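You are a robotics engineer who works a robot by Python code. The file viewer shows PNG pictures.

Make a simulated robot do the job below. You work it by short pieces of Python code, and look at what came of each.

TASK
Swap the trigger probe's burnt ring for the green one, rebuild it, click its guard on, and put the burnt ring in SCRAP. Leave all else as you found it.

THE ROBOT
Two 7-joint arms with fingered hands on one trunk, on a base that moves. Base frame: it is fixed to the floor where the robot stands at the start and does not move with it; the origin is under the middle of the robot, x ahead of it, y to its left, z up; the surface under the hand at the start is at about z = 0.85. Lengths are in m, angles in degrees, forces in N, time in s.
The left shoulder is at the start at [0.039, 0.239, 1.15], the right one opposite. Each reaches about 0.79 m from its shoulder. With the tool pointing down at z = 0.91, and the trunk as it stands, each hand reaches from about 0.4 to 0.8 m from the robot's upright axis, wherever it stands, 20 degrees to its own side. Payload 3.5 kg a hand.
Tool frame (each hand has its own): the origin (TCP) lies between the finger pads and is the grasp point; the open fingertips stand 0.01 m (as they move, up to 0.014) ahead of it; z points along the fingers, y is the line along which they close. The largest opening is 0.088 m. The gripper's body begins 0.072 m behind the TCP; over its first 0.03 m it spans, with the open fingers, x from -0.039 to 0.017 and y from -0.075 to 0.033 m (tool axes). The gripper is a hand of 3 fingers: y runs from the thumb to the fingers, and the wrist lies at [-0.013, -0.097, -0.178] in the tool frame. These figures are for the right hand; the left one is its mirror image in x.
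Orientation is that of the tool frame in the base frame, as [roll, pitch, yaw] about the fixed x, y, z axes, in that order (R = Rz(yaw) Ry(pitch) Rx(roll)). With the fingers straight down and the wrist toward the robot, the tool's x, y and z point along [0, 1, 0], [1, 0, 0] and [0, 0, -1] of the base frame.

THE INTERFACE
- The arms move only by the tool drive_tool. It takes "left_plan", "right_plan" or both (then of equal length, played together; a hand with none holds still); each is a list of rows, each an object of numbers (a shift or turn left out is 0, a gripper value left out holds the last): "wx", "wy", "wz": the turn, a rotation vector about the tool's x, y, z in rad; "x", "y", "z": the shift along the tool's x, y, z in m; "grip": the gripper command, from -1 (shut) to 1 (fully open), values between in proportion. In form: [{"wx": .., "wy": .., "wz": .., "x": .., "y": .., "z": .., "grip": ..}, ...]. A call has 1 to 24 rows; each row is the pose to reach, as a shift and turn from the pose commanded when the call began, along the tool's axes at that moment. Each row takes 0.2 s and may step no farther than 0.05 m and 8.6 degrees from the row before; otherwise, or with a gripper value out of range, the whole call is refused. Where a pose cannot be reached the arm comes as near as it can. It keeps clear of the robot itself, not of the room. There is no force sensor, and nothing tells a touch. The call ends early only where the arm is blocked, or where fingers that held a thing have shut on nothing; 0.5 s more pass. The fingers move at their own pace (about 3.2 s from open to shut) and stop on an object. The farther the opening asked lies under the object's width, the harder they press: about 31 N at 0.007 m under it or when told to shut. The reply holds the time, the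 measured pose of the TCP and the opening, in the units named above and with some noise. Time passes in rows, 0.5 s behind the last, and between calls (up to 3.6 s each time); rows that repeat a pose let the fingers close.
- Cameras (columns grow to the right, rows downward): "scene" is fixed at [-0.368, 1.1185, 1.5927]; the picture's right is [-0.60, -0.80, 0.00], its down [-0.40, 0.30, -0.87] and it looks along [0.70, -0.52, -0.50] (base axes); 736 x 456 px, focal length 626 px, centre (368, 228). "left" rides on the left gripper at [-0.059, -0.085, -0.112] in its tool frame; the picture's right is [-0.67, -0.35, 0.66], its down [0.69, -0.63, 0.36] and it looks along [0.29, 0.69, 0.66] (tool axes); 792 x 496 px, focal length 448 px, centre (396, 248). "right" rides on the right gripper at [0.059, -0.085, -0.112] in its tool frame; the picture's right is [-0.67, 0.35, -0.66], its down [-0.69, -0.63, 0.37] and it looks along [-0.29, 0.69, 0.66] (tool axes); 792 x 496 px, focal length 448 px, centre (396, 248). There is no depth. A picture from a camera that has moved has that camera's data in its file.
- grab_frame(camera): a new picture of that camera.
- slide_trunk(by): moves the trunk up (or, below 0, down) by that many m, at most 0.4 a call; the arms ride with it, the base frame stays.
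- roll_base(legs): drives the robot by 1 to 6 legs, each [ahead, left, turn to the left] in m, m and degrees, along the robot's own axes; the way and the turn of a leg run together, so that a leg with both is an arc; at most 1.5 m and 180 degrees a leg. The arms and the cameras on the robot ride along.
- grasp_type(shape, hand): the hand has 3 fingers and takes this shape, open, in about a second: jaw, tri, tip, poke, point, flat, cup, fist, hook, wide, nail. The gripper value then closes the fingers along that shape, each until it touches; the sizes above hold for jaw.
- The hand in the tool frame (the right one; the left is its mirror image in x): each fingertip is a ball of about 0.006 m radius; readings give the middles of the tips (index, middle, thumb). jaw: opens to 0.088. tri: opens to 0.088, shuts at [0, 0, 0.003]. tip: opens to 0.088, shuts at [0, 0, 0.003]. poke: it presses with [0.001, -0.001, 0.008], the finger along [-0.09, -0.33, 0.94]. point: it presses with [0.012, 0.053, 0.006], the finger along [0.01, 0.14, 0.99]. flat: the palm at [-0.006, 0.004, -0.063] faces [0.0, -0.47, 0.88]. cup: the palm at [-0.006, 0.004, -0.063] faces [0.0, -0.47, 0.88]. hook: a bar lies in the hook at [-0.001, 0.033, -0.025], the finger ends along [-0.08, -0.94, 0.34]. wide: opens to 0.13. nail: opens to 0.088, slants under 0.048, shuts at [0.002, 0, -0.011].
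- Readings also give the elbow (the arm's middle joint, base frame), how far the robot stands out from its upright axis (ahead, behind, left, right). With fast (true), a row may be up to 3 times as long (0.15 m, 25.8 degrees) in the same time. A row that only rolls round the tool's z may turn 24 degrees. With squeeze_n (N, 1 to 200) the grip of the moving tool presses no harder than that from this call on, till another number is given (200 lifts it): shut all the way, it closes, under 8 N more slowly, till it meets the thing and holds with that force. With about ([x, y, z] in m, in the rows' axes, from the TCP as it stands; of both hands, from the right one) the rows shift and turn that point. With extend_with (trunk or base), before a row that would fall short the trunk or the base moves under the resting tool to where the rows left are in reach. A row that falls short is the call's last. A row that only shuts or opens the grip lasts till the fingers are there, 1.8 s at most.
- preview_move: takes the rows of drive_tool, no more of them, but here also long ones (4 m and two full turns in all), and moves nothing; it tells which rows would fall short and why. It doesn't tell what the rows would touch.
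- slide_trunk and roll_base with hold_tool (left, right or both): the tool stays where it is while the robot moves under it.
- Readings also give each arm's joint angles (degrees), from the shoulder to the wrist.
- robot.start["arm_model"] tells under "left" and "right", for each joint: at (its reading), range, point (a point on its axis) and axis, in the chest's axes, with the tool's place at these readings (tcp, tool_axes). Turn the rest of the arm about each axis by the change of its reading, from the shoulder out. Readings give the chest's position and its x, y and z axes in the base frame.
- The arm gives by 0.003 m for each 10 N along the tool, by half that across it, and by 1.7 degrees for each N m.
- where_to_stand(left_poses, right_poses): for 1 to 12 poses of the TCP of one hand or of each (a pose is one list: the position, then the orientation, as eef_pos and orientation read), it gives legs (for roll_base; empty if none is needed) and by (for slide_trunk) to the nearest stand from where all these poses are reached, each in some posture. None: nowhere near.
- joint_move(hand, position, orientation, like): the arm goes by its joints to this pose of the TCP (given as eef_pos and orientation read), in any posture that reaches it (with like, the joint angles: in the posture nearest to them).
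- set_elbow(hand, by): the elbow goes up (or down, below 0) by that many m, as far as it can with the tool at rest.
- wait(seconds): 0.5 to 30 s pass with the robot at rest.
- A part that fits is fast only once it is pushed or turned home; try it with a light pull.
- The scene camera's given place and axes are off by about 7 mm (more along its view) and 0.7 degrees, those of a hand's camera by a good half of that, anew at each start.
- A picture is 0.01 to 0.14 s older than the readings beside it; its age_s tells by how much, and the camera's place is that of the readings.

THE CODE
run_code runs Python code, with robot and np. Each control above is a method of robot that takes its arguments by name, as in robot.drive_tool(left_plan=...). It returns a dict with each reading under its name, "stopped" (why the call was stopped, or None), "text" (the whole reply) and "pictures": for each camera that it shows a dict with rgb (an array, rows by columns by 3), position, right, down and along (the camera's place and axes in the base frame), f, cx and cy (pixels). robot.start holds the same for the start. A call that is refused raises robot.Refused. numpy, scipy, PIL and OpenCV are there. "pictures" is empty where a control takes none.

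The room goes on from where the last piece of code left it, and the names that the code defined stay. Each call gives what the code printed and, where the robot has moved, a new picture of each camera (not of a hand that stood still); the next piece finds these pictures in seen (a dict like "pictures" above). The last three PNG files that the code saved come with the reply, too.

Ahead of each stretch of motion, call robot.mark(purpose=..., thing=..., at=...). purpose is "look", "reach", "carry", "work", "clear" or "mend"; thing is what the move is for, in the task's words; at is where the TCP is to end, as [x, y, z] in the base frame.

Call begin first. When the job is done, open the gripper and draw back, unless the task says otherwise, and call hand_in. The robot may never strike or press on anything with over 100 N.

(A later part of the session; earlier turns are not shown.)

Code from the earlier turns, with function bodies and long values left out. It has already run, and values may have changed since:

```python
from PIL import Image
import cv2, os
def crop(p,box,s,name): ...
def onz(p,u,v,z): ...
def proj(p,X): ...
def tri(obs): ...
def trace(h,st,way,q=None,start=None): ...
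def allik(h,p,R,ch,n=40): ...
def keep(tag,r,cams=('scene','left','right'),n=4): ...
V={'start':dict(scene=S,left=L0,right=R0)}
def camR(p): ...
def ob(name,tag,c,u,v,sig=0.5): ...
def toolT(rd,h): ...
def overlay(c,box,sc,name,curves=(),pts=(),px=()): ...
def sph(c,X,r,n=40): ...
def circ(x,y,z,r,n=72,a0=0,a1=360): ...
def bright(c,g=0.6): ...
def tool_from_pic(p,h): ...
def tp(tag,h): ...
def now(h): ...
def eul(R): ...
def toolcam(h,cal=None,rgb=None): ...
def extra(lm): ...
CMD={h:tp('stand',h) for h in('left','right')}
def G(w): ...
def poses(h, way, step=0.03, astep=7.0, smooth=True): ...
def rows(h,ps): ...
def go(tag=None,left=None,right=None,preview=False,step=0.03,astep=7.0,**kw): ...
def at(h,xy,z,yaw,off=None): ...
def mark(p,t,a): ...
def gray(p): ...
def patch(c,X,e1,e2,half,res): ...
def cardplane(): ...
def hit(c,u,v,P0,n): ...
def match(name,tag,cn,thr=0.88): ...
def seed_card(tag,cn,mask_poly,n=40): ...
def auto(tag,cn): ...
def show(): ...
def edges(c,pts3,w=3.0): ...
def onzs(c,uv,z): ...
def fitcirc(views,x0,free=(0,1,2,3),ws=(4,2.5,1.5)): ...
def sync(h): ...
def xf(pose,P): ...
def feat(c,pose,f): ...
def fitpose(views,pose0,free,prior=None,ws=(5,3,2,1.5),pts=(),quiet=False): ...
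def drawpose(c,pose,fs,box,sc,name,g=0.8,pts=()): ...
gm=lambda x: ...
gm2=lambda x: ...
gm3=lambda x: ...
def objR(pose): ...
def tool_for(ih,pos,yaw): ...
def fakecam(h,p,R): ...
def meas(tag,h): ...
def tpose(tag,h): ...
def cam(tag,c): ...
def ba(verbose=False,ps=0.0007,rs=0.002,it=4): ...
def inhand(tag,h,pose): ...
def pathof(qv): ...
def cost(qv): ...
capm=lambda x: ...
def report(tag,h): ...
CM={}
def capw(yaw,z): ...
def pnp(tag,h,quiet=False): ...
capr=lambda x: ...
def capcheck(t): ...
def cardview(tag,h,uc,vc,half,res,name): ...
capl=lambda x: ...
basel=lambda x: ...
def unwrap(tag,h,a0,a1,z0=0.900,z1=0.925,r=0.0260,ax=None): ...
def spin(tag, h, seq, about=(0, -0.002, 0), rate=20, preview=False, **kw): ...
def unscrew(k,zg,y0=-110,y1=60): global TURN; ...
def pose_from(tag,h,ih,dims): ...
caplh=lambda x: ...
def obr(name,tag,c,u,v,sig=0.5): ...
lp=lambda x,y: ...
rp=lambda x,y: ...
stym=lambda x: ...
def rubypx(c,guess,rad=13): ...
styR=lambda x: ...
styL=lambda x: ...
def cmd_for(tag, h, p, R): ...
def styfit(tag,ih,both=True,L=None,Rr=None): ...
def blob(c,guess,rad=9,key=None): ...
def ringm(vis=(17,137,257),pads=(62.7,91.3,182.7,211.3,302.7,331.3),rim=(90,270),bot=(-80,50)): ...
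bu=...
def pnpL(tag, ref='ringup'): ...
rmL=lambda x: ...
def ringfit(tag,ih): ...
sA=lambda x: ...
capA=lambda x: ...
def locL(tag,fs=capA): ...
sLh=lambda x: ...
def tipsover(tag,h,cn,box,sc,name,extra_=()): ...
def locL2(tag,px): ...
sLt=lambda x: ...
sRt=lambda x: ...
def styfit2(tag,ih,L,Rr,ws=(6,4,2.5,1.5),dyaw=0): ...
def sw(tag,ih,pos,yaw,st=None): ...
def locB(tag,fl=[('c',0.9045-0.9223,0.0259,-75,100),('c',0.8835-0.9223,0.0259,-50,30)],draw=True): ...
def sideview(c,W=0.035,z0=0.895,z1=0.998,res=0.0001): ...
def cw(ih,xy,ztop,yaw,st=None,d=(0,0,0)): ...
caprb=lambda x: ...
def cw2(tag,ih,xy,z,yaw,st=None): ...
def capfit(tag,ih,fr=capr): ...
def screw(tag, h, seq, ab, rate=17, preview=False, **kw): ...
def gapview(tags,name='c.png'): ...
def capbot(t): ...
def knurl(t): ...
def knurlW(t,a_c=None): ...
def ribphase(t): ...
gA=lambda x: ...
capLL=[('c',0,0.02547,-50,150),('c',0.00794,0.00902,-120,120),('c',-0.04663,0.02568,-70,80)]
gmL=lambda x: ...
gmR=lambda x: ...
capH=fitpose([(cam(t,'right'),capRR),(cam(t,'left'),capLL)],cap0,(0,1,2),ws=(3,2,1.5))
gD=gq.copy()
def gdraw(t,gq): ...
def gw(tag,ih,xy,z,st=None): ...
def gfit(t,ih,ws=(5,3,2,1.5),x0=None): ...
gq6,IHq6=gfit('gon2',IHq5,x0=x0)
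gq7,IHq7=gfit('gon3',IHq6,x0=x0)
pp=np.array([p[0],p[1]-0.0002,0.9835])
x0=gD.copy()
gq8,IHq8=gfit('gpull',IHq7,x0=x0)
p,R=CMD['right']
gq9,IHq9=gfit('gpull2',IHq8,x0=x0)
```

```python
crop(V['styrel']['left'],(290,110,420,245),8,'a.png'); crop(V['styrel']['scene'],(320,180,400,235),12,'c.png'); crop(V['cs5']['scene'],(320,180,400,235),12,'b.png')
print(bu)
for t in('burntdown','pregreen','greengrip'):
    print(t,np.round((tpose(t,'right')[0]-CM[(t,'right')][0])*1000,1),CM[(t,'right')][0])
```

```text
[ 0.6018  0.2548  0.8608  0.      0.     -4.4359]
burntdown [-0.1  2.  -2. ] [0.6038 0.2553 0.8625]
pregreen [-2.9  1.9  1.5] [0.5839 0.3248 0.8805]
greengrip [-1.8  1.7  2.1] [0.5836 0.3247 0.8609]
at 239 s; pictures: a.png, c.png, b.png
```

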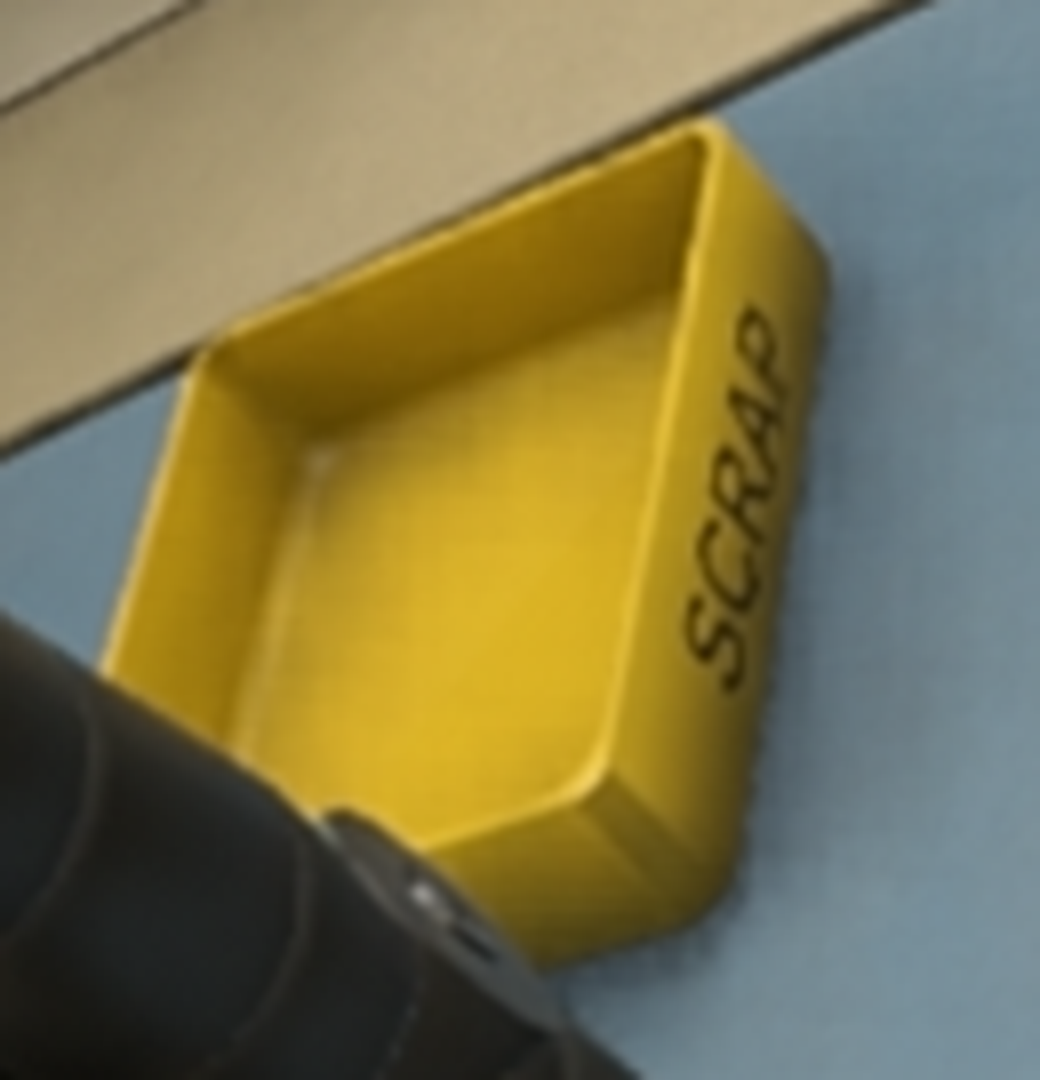

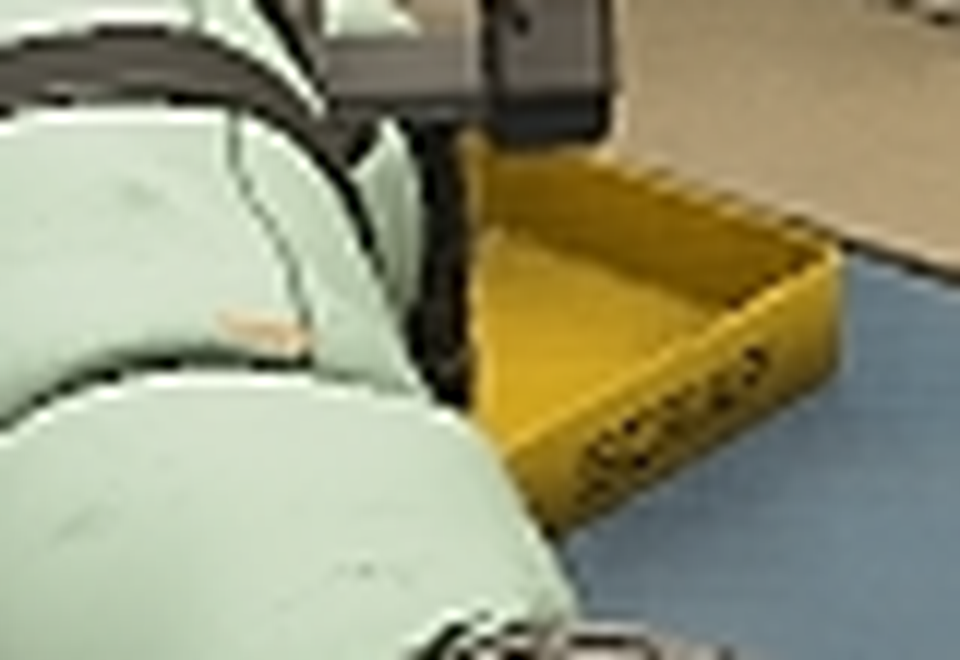

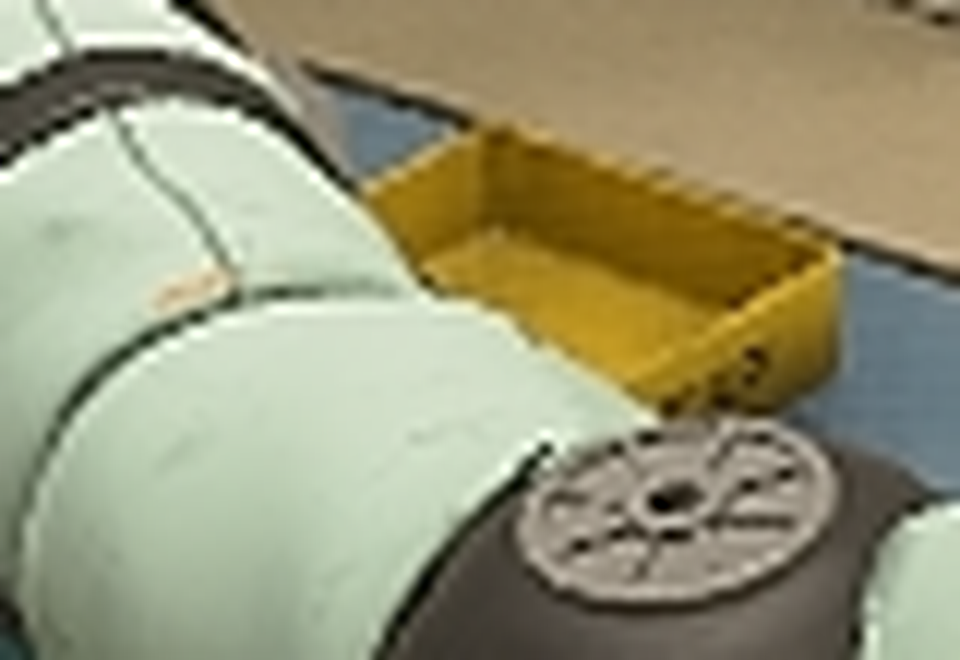

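```python
c=cam('styrel','left'); U=lambda u,v:(290+u/8,110+v/8)
bNL=onz(c,*U(722,915),0.851); bNR=onz(c,*U(835,262),0.851); print(bNL,bNR)
for z in(0.876,0.881,0.886):
    print(z,[np.round(onz(c,*U(*q),z)[:2],4) for q in((603,783),(718,118),(196,350))])
cs=[onz(c,*U(*q),0.881) for q in((603,783),(718,118),(196,350))]
BIN=(cs[0]+cs[2])/2; print('bin',BIN,np.linalg.norm(cs[0]-cs[1]),np.linalg.norm(cs[2]-cs[1]),np.degrees(np.arctan2(*(cs[2]-cs[1])[1::-1])))
overlay(cam('capgrip2','scene'),(320,180,440,245),9,'a.png',pts=cs+[cs[0]+cs[2]-cs[1],bu[:3]])
pb=at('right',bu[:2],0.861,40,[-0.0005,-0.002,0])-np.array([-0.0015,0.0018,0.0005])
p,R=CMD['right']
go(right=[(p+[0,0,0.04],40,None),(pb+[0,0,0.03],40,None),(pb,40,None),(pb+[0,0,0.06],40,None),(np.array([*BIN[:2],0.92]),35,None),(np.array([*BIN[:2],0.865]),35,None)],step=0.05,preview=True)
```

```text
[0.6903 0.3493 0.851 ] [0.7155 0.237  0.851 ]
0.876 [array([0.6919, 0.3462]), array([0.7211, 0.2311]), array([0.8174, 0.2539])]
0.881 [array([0.6862, 0.3501]), array([0.7148, 0.2373]), array([0.8092, 0.2596])]
0.886 [array([0.6804, 0.3541]), array([0.7085, 0.2435]), array([0.801 , 0.2654])]
bin [0.7477 0.3049 0.881 ] 0.11640484580439808 0.09699386475636639 13.309804288207674
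17 rows every row is in reach
right fingertips at the last pose, as now bent (base frame): [[0.753, 0.319, 0.861], [0.763, 0.308, 0.861], [0.734, 0.298, 0.862]]
at 239 s; pictures: scene, a.png
```

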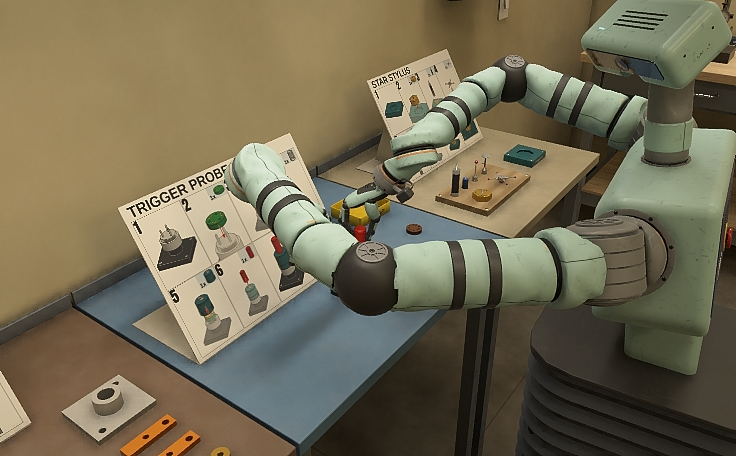

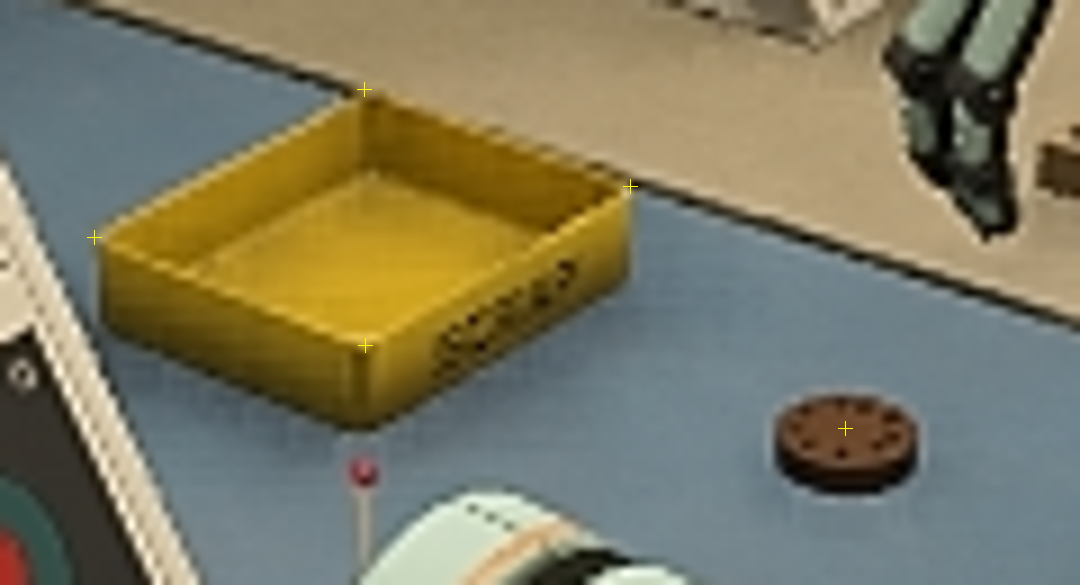

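```python
p,R=CMD['right']
for yw in(55,65,75):
    pb=at('right',bu[:2],0.861,55,[-0.0005,-0.002,0]); pin=at('right',BIN[:2],0.865,yw,[-0.002,0.005,0])
    go(right=[(p+[0,0,0.04],40,None),(pb+[0,0,0.03],55,None),(pb,55,None),(pb+[0,0,0.06],55,None),(pin+[0,0,0.05],yw,None),(pin,yw,None)],step=0.05,preview=True)
```

```text
15 rows right hand would fall short: row 13, 14, 15 (row 13: joint 7 at its end (1 is at the shoulder); short by 0.041 m and 0.0 degrees; another posture of the arm reaches the last pose; with extend_with the robot looks for a place from which the rows are in reach)
right fingertips at the last pose, as now bent (base frame): [[0.744, 0.318, 0.861], [0.758, 0.311, 0.861], [0.733, 0.291, 0.862]]
15 rows right hand would fall short: row 12, 13, 14, 15 (row 12: joint 7 at its end (1 is at the shoulder); short by 0.011 m and 1.0 degrees; another posture of the arm reaches the last pose; with extend_with the robot looks for a place from which the rows are in reach)
right fingertips at the last pose, as now bent (base frame): [[0.743, 0.317, 0.861], [0.757, 0.313, 0.861], [0.736, 0.289, 0.862]]
15 rows right hand would fall short: row 12, 13, 14, 15 (row 12: joint 7 at its end (1 is at the shoulder); short by 0.021 m and 3.0 degrees; the last pose is in reach with the trunk moved by -0.1 m; with extend_with the robot looks for a place from which the rows are in reach)
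right fingertips at the last pose, as now bent (base frame): [[0.741, 0.316, 0.861], [0.756, 0.314, 0.861], [0.74, 0.288, 0.862]]
at 239 s; pictures: scene
```

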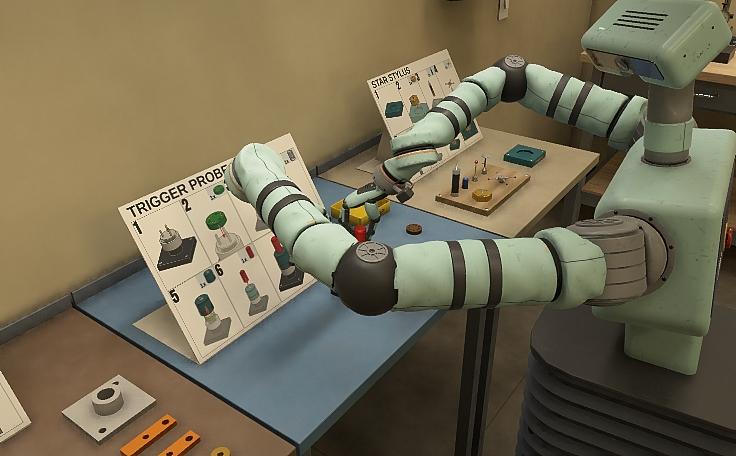

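```python
for yw in(-35,-20,45):
    pb=at('right',bu[:2],0.861,(yw+40)/2,[-0.0005,-0.002,0]); pin=at('right',BIN[:2],0.865,yw,[-0.002,0.003,0])
    go(right=[(p+[0,0,0.04],40,None),(pb+[0,0,0.03],(yw+40)/2,None),(pb,None,None),(pb+[0,0,0.05],None,None),(pin+[0,0,0.045],yw,None),(pin,yw,None)],step=0.05,astep=8.5,preview=True)
def handside(t,h,cn,x):
    pt,Rt=tpose(t,h); c=cam(t,cn); ys=np.arange(-0.06,0.06,0.0002); zs=np.arange(-0.05,0.02,0.0002); Y,Z=np.meshgrid(ys,zs)
    uv=proj(c,(np.stack([np.full_like(Y,x),Y,Z],-1).reshape(-1,3))@Rt.T+pt).reshape(*Y.shape,2)
    im=np.clip(cv2.remap(c['rgb'],np.float32(uv[...,0]-.5),np.float32(uv[...,1]-.5),cv2.INTER_CUBIC)*1.3,0,255).astype(np.uint8); im[::50,::3]=(255,0,255); im[::3,::50]=(255,0,255); return im
Image.fromarray(np.vstack([handside('capgrip','left','right',-0.004),handside('greenrel','right','left',0.004)])).resize((1200,1400)).save('a.png')
```

```text
16 rows every row is in reach
right fingertips at the last pose, as now bent (base frame): [[0.757, 0.308, 0.861], [0.751, 0.295, 0.861], [0.731, 0.319, 0.862]]
15 rows every row is in reach
right fingertips at the last pose, as now bent (base frame): [[0.757, 0.311, 0.861], [0.754, 0.297, 0.861], [0.728, 0.315, 0.862]]
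14 rows right hand would fall short: row 13, 14 (row 13: joint 7 at its end (1 is at the shoulder); short by 0.028 m and 1.0 degrees; another posture of the arm reaches the last pose; with extend_with the robot looks for a place from which the rows are in reach)
right fingertips at the last pose, as now bent (base frame): [[0.747, 0.319, 0.861], [0.759, 0.31, 0.861], [0.732, 0.295, 0.862]]
at 239 s; pictures: scene, a.png
```

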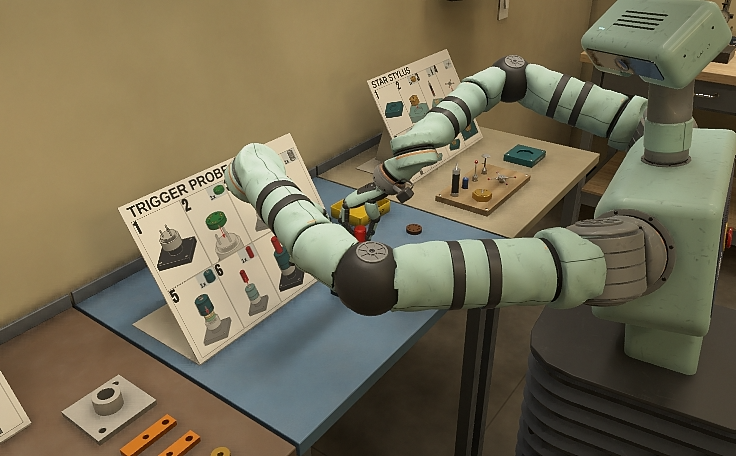

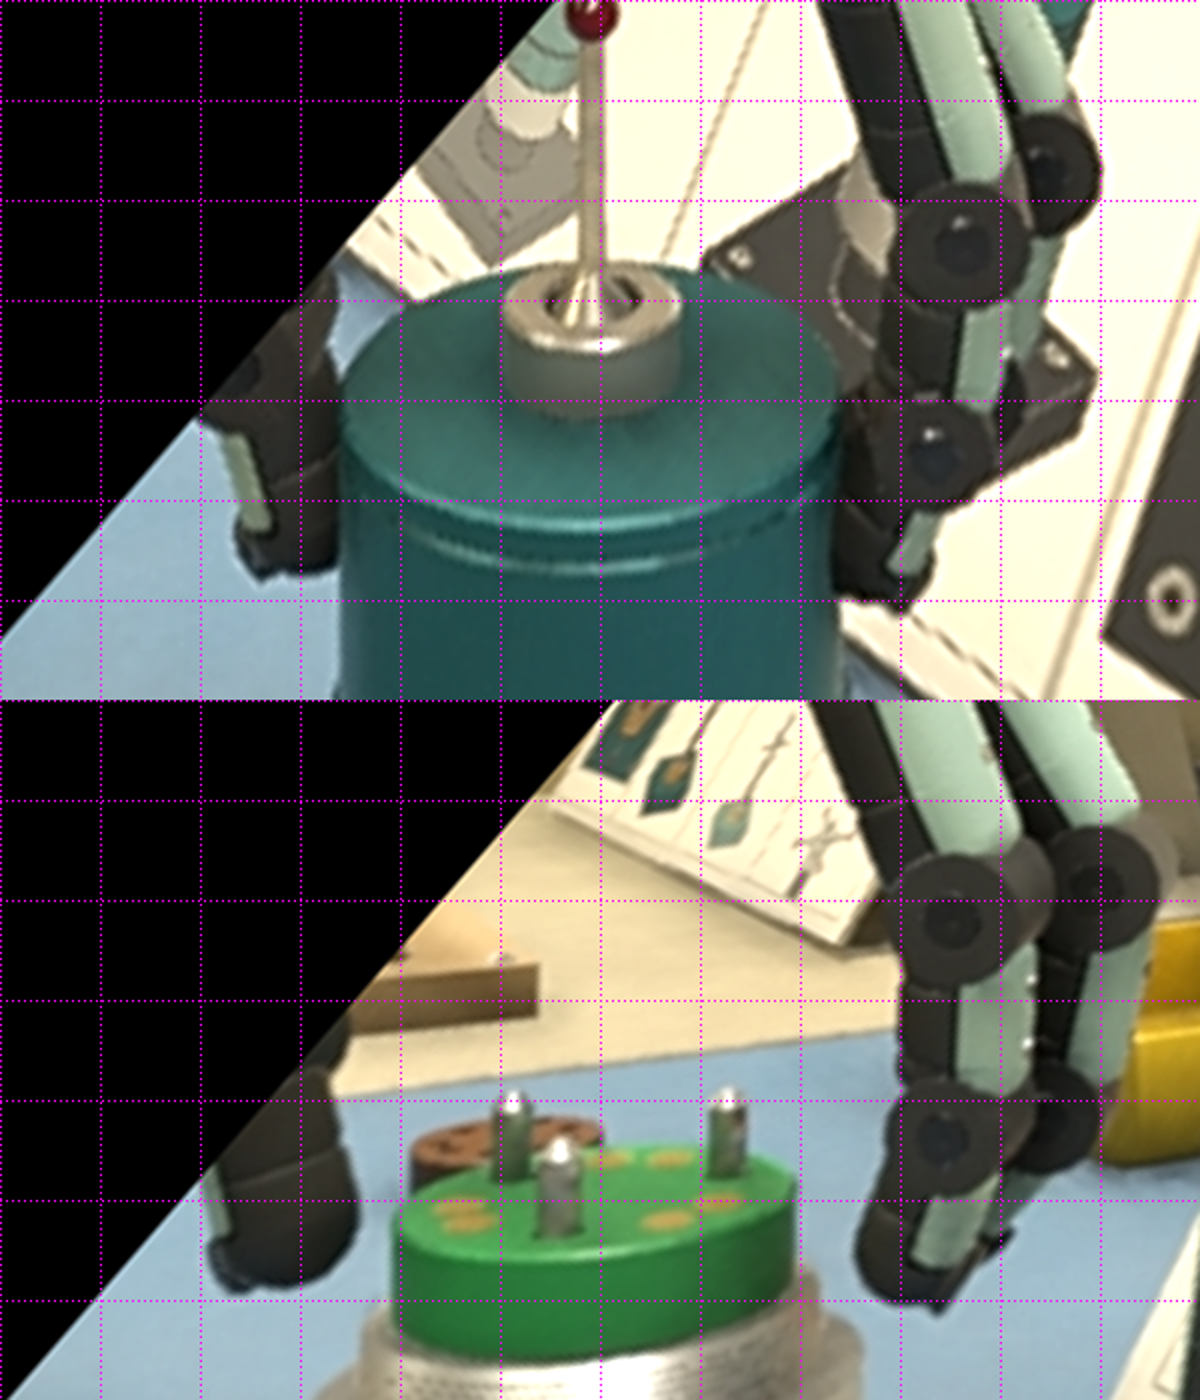

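```python
p,R=CMD['right']; p1=p+[0,0,-0.002]
mark('clear','guard',p+[0,0,0.04])
r=go('grel',right=[(p1,None,None),(p1,None,G(0.052))])
pb=at('right',bu[:2],0.8615,10,[-0.0005,-0.002,0])-np.array([-0.0015,0.0018,0.0005])
if r['right_gripper_width']>0.045:
    way=[(p+[0,0,0.036],40,G(0.054),0.013),(np.array([0.50,0.455,1.028]),35,None),(np.array([0.58,0.30,0.95]),16,None),(pb+[0,0,0.04],10,None),(pb+[0,0,0.022],10,None,0.01)]
    go(right=way,preview=True)
    mark('reach','burnt ring',pb)
    r=go('preburnt',right=way)
    c=cam('preburnt','right'); fb=[('c',-0.0003,0.0191,-170,170),('c',-0.0098,0.0191,-80,50)]
    bx=fitpose([(c,fb)],bu,(0,1,2),ws=(8,5,3,2,1.5),prior=lambda y:(y[:3]-bu[:3])/0.002)
    print('ring in tool',inhand('preburnt','right',bx)[0])
    drawpose(c,bx,fb,(250,250,500,450),5,'a.png')
    pnp('preburnt','left',True); c=cam('preburnt','left')
    gE=fitpose([(c,gm)],gq9,(2,),ws=(2,1.5)); overlay(c,(250,70,500,280),5,'b.png',[feat(c,gE,f) for f in gm(gE)]+[feat(c,capH,f) for f in capLL])
```

```text
== grel 2 rows; clock 240.8 stopped None trunk [-0.225, 0.23]
  right at [0.4806 0.5032 0.9836] [ 2.08 -0.42 40.33] err mm [-1.72  1.43  0.52] w 0.0522 tips [[0.0053, 0.032, 0.0042], [-0.0102, 0.031, 0.0039], [-0.0003, -0.0324, 0.003]] q [111.1, 28.0, -92.7, 88.6, -130.6, 68.2, -120.1]
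   right joints allow a turn about the tool's z of: [70.0, -30.0]
17 rows every row is in reach
right fingertips at the last pose, as now bent (base frame): [[0.634, 0.267, 0.878], [0.636, 0.252, 0.878], [0.571, 0.25, 0.879]]
== preburnt 17 rows; clock 244.6 stopped None trunk [-0.225, 0.23]
  right at [0.6044 0.2553 0.8824] [ 0.09  0.15 10.23] err mm [-0.76  1.46 -0.64] w 0.0549 tips [[0.0049, 0.0327, 0.0041], [-0.0101, 0.0332, 0.0044], [-0.0002, -0.0349, 0.0028]] q [97.3, 58.2, -104.2, 106.2, -149.6, 70.1, -99.3]
   right joints allow a turn about the tool's z of: [190.0, -50.0]
pose [0.60295, 0.25395, 0.85976] tilt [0. 0.] yaw -4.44 [] med 0.22 n 81 sd [0.0002 0.0001 0.0003]
ring in tool [-0.0011 -0.0017  0.0226]
pose [0.48034, 0.50047, 0.95284] tilt [-0.27  0.32] yaw -0.07 [0.01182, 0.04506, 0.04721, 0.00986] med 0.28 n 177 sd [0.0001]
at 245 s; pictures: scene, right, a.png, b.png
```

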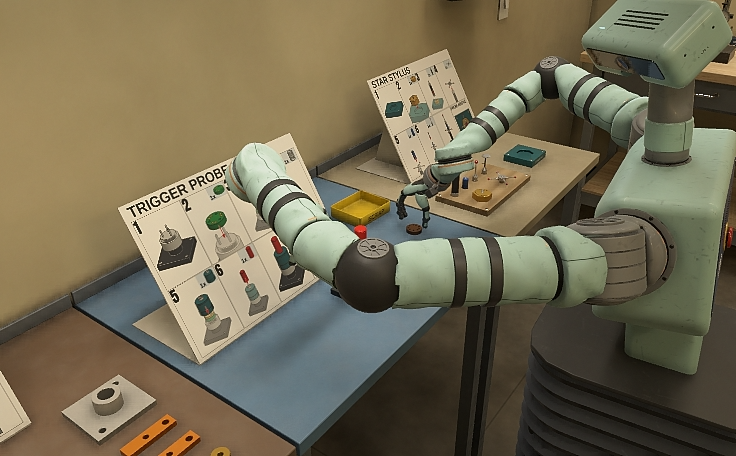

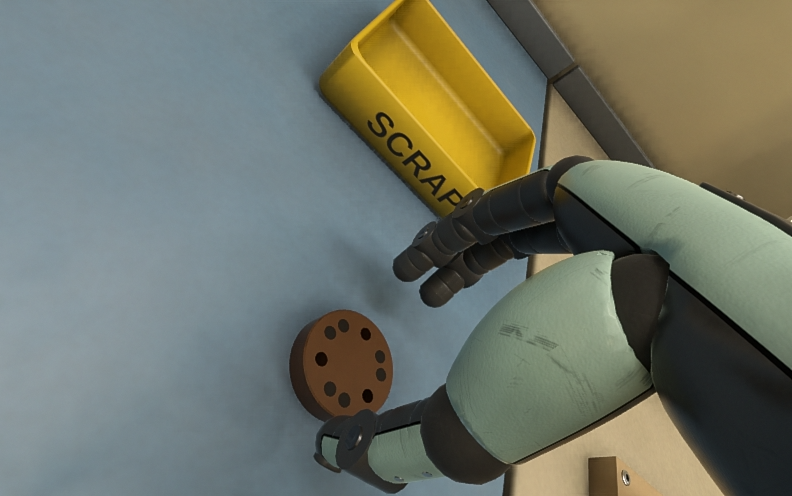

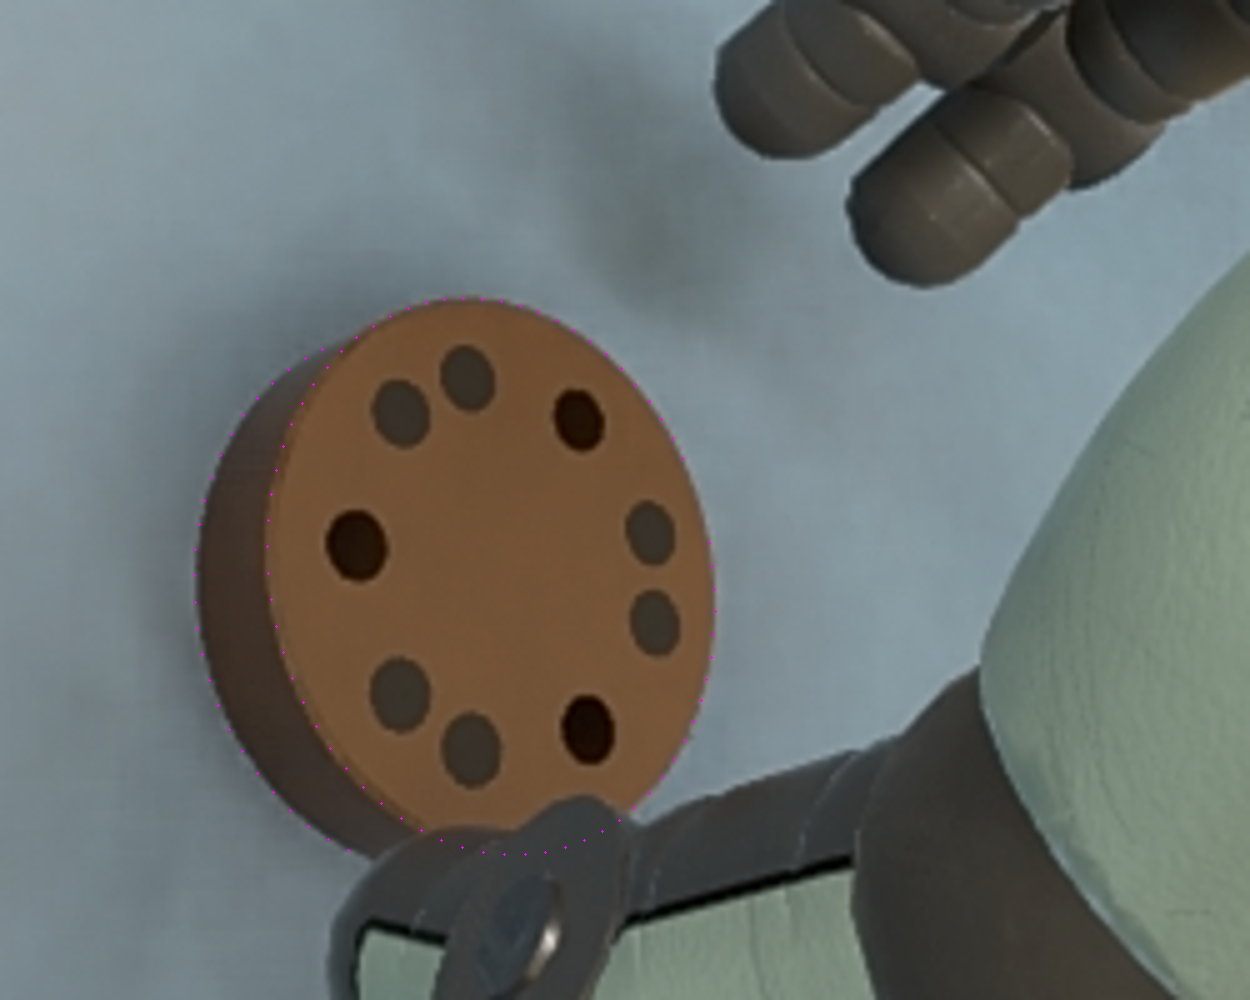

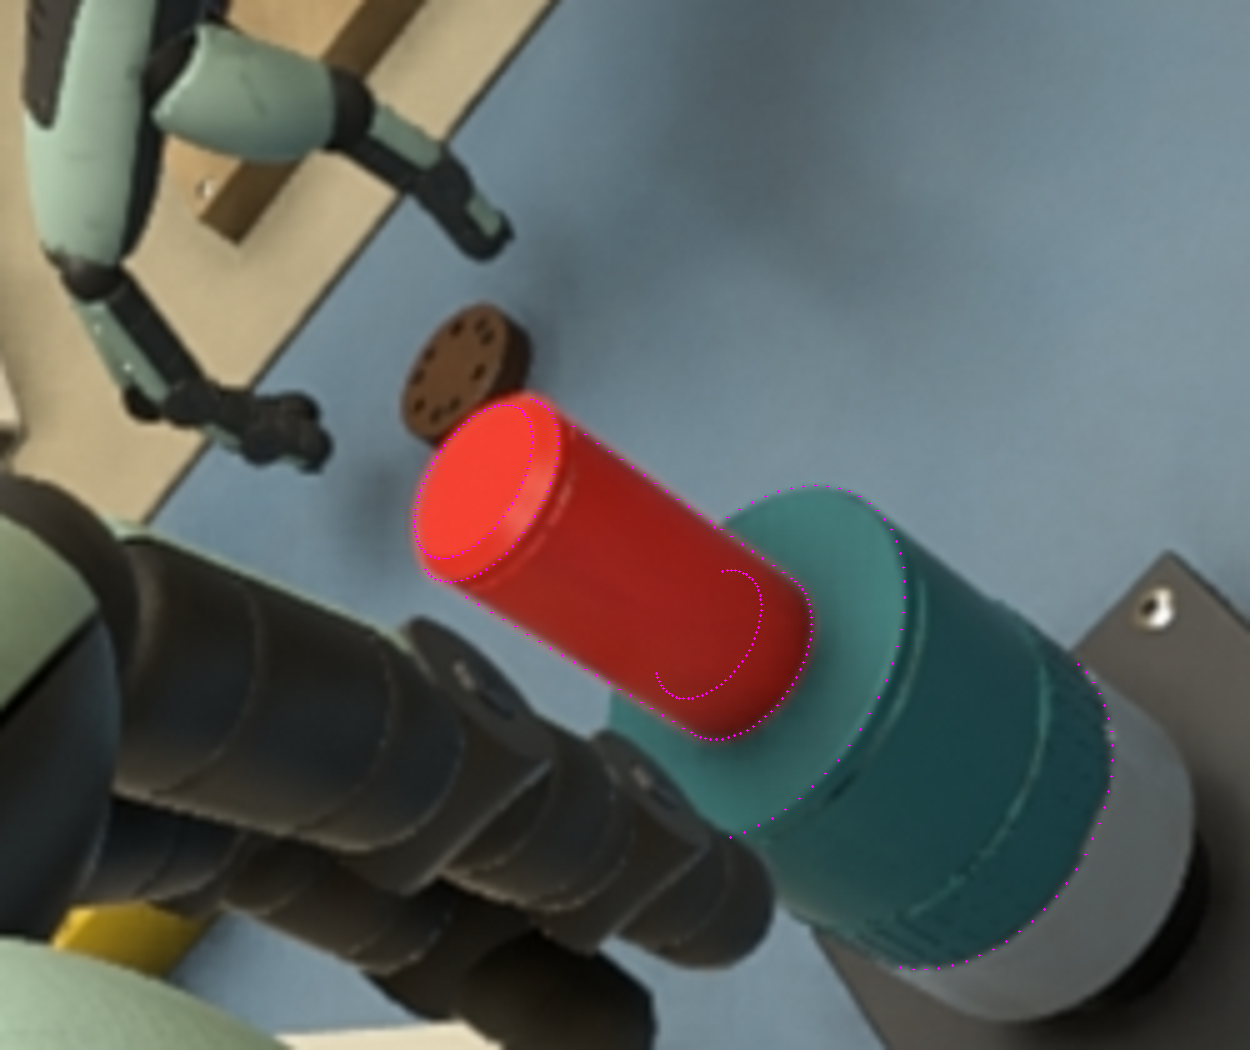

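```python
cr=cam('preburnt','right'); cl=cam('styrel','left')
print(tri([(cr,351,40),(cl,*U(603,783))]),tri([(cr,536,135),(cl,*U(196,350))]))
p,R=CMD['right']; pb2=p+[0,-0.0003,-0.0218]
mark('reach','burnt ring',pb2)
r=go('bgrip',right=[(pb2+[0,0,0.006],10,G(0.05),0.008),(pb2,10,G(0.048),0.003),(pb2,10,-1)],squeeze_n=8)
if 0.026<r['right_gripper_width']<0.04:
    pin=at('right',BIN[:2],0.865,-18,[0.001,0.002,0])
    mark('carry','burnt ring',pin)
    r=go('blift',right=[(pb2+[0,0,0.016],10,None,0.008)])
    crop(V['blift']['right'],(250,250,500,450),4,'a.png')
```

```text
(array([0.6849, 0.3511, 0.8835]), [0.0011, 0.0011]) (array([0.8102, 0.2589, 0.8805]), [0.0002, 0.0002])
== bgrip 5 rows; clock 247.4 stopped None trunk [-0.225, 0.23]
  right at [0.6056 0.2544 0.8608] [ 0.08  0.08 10.29] err mm [ 0.38  0.78 -0.45] w 0.0308 tips [[0.0056, 0.0215, 0.004], [-0.0094, 0.0209, 0.0034], [0.001, -0.0239, 0.0027]] q [94.7, 56.9, -104.6, 104.7, -152.0, 68.8, -97.3]
   right joints allow a turn about the tool's z of: [150.0, -50.0]
== blift 2 rows; clock 248.8 stopped None trunk [-0.225, 0.23]
  right at [0.6058 0.256  0.8767] [ 0.11  0.1  10.15] err mm [ 0.62  2.4  -0.47] w 0.0306 tips [[0.0052, 0.0223, 0.0036], [-0.0094, 0.0209, 0.0034], [0.001, -0.0239, 0.0027]] q [96.6, 57.8, -104.3, 105.6, -150.0, 69.7, -98.9]
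   right joints allow a turn about the tool's z of: [150.0, -50.0]
at 249 s; pictures: scene, right, a.png
```

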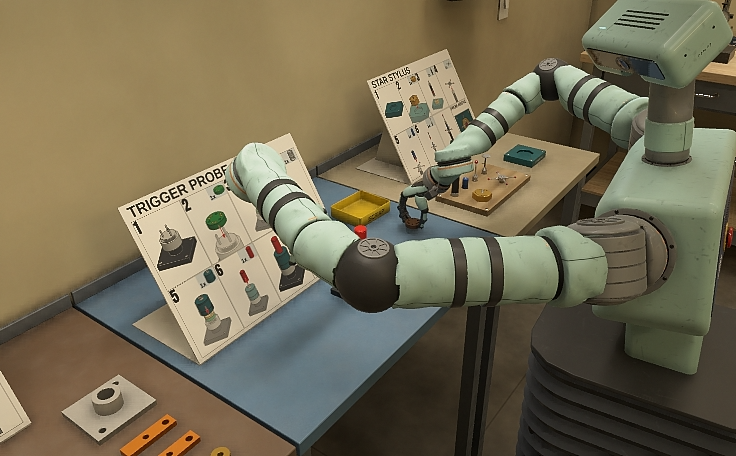

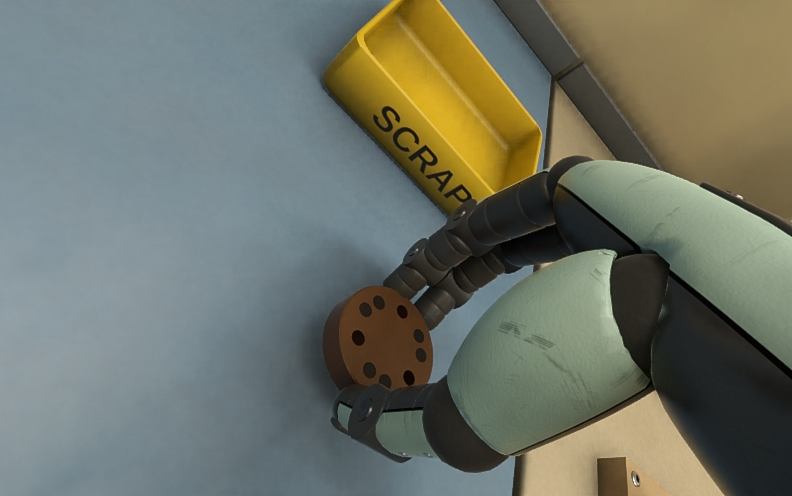

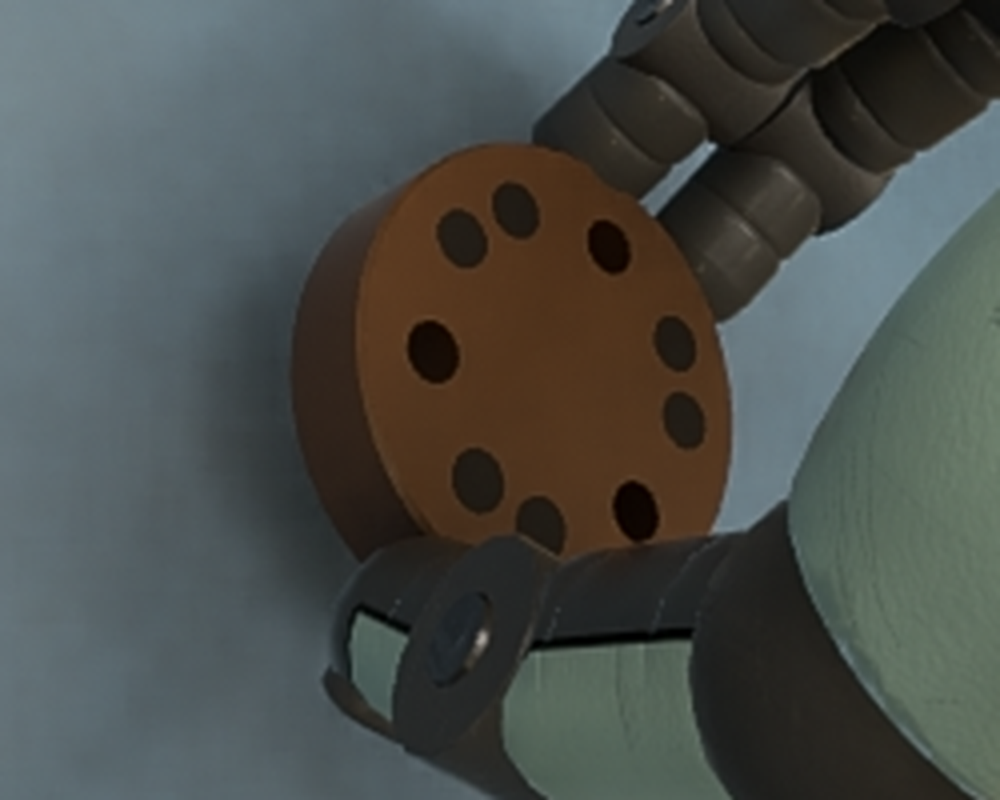

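```python
pin=at('right',BIN[:2],0.865,-18,[0.001,0.002,0])-np.array([0,0.0015,0])
way=[(np.array([0.632,0.263,0.909]),4,None),(np.array([0.715,0.293,0.913]),-13,None),(pin+[0,0,0.04],-18,None,0.02),(pin+[0,0,0.028],-18,None,0.012)]
go(right=way,preview=True,step=0.025)
r=go('binover',right=way,step=0.025)
c=cam('binover','right'); cs4=cs+[cs[0]+cs[2]-cs[1]]
overlay(c,(150,100,650,496),2.5,'a.png',[np.linspace(cs4[i],cs4[(i+1)%4],40) for i in range(4)],[[*BIN[:2],0.854]])
```

```text
9 rows every row is in reach
right fingertips at the last pose, as now bent (base frame): [[0.766, 0.304, 0.888], [0.761, 0.291, 0.889], [0.721, 0.313, 0.889]]
== binover 9 rows; clock 251.2 stopped None trunk [-0.225, 0.23]
  right at [0.7439 0.3071 0.8918] [  0.17  -0.11 -17.8 ] err mm [-1.6   4.03 -1.23] w 0.031 tips [[0.0045, 0.0209, 0.0037], [-0.0094, 0.0209, 0.0034], [0.0, -0.0235, 0.0036]] q [95.9, 30.9, -100.7, 48.1, -130.5, 76.0, -112.4]
   right joints allow a turn about the tool's z of: [20.0, -50.0]
at 251 s; pictures: scene, right, a.png
```

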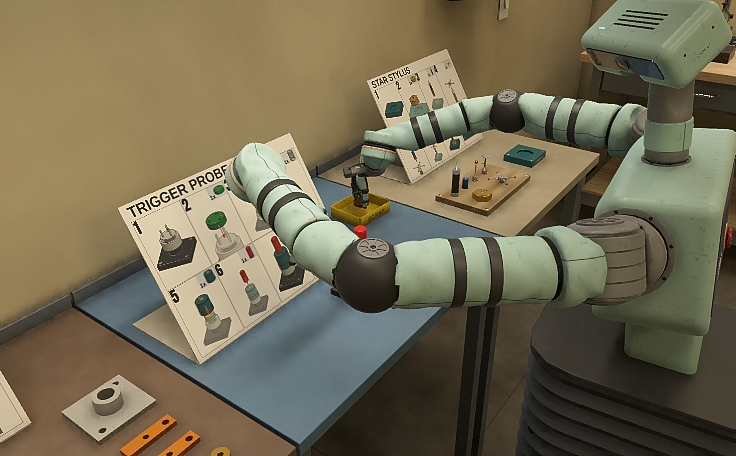

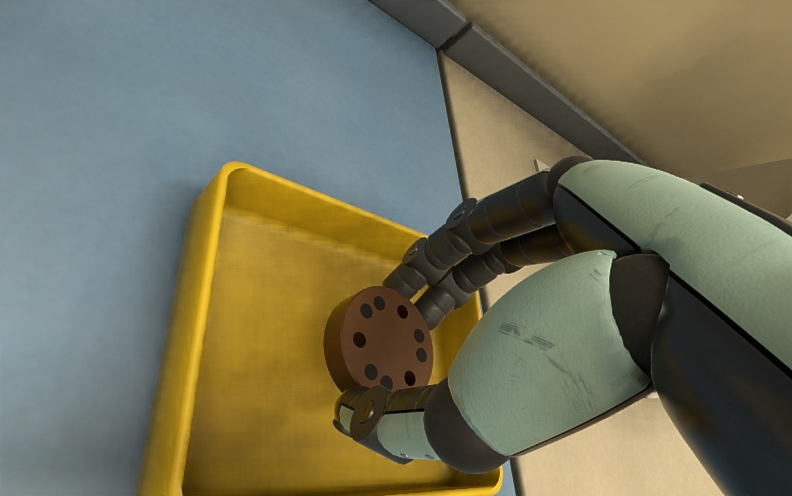

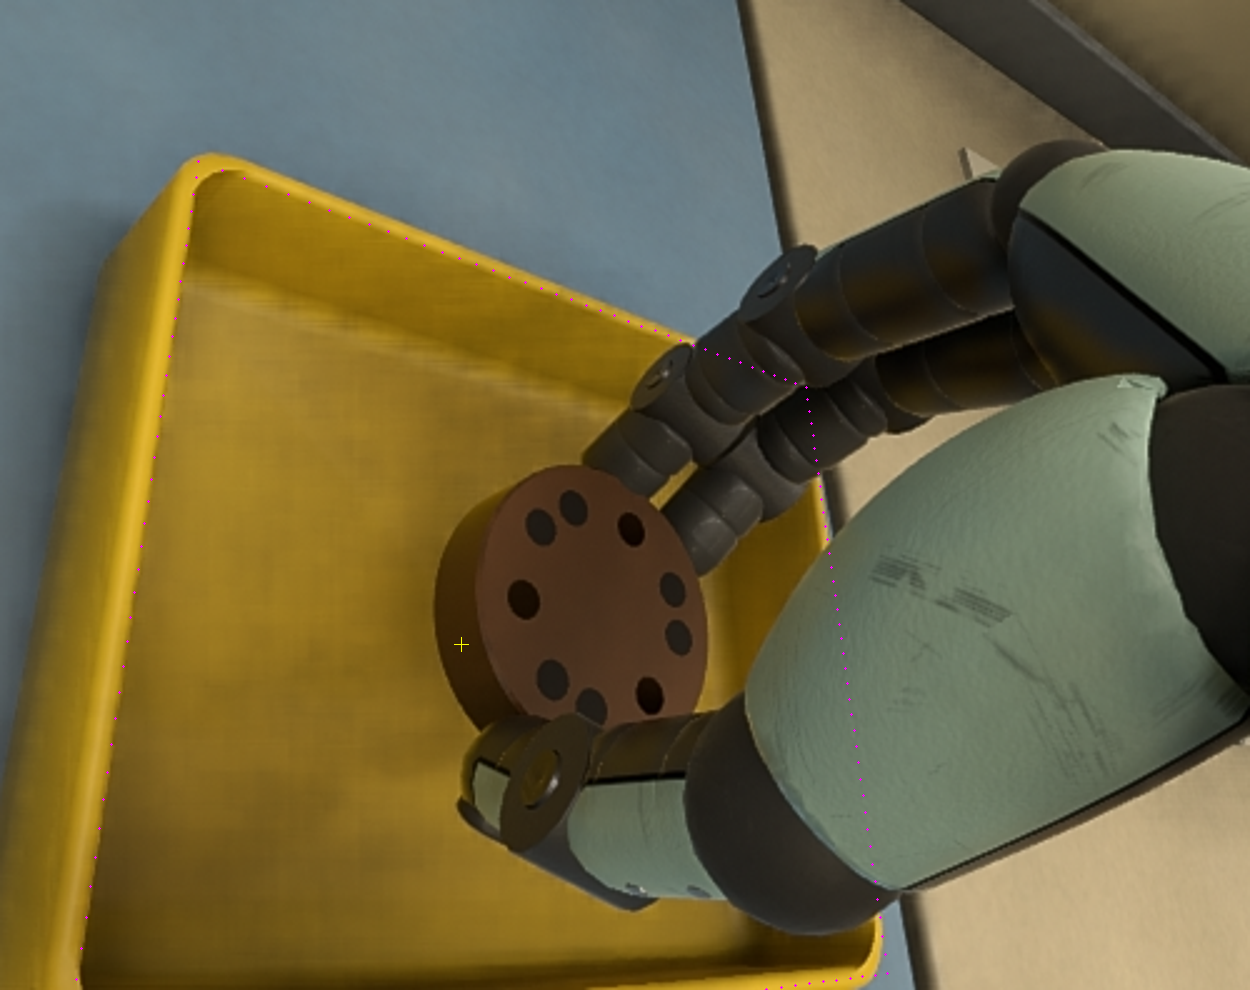

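```python
pin2=pin+[0.001,-0.001,-0.0008]
r=go('bindown',right=[(pin2+[0,0,0.007],-18,None,0.008),(pin2,-18,None,0.0025),(pin2,-18,G(0.047))])
crop(V['bindown']['right'],(150,100,650,496),2.2,'a.png')
lw=[(np.array([0.35,0.71,1.04]),-45,None,0.012)]
rw=[(pin2+[0,0,0.045],-18,None,0.015),(np.array([0.70,0.285,0.96]),-10,None),(np.array([0.55,0.22,1.0]),15,None)]
go(left=lw,right=rw,preview=True)
```

```text
== bindown 7 rows; clock 253.8 stopped None trunk [-0.225, 0.23]
  right at [0.7463 0.306  0.8644] [  0.14  -0.19 -17.69] err mm [-0.12  3.95  0.22] w 0.05 tips [[0.0052, 0.0314, 0.0025], [-0.0093, 0.0307, 0.0028], [-0.0008, -0.031, 0.0031]] q [93.0, 28.4, -100.7, 44.0, -130.7, 73.1, -111.8]
   right joints allow a turn about the tool's z of: [10.0, -50.0]
12 rows every row is in reach
left fingertips at the last pose, as now bent (base frame): [[0.378, 0.674, 1.037], [0.389, 0.685, 1.036], [0.318, 0.742, 1.037]]
right fingertips at the last pose, as now bent (base frame): [[0.578, 0.235, 0.996], [0.581, 0.221, 0.996], [0.519, 0.214, 0.996]]
at 254 s; pictures: scene, right, a.png
```

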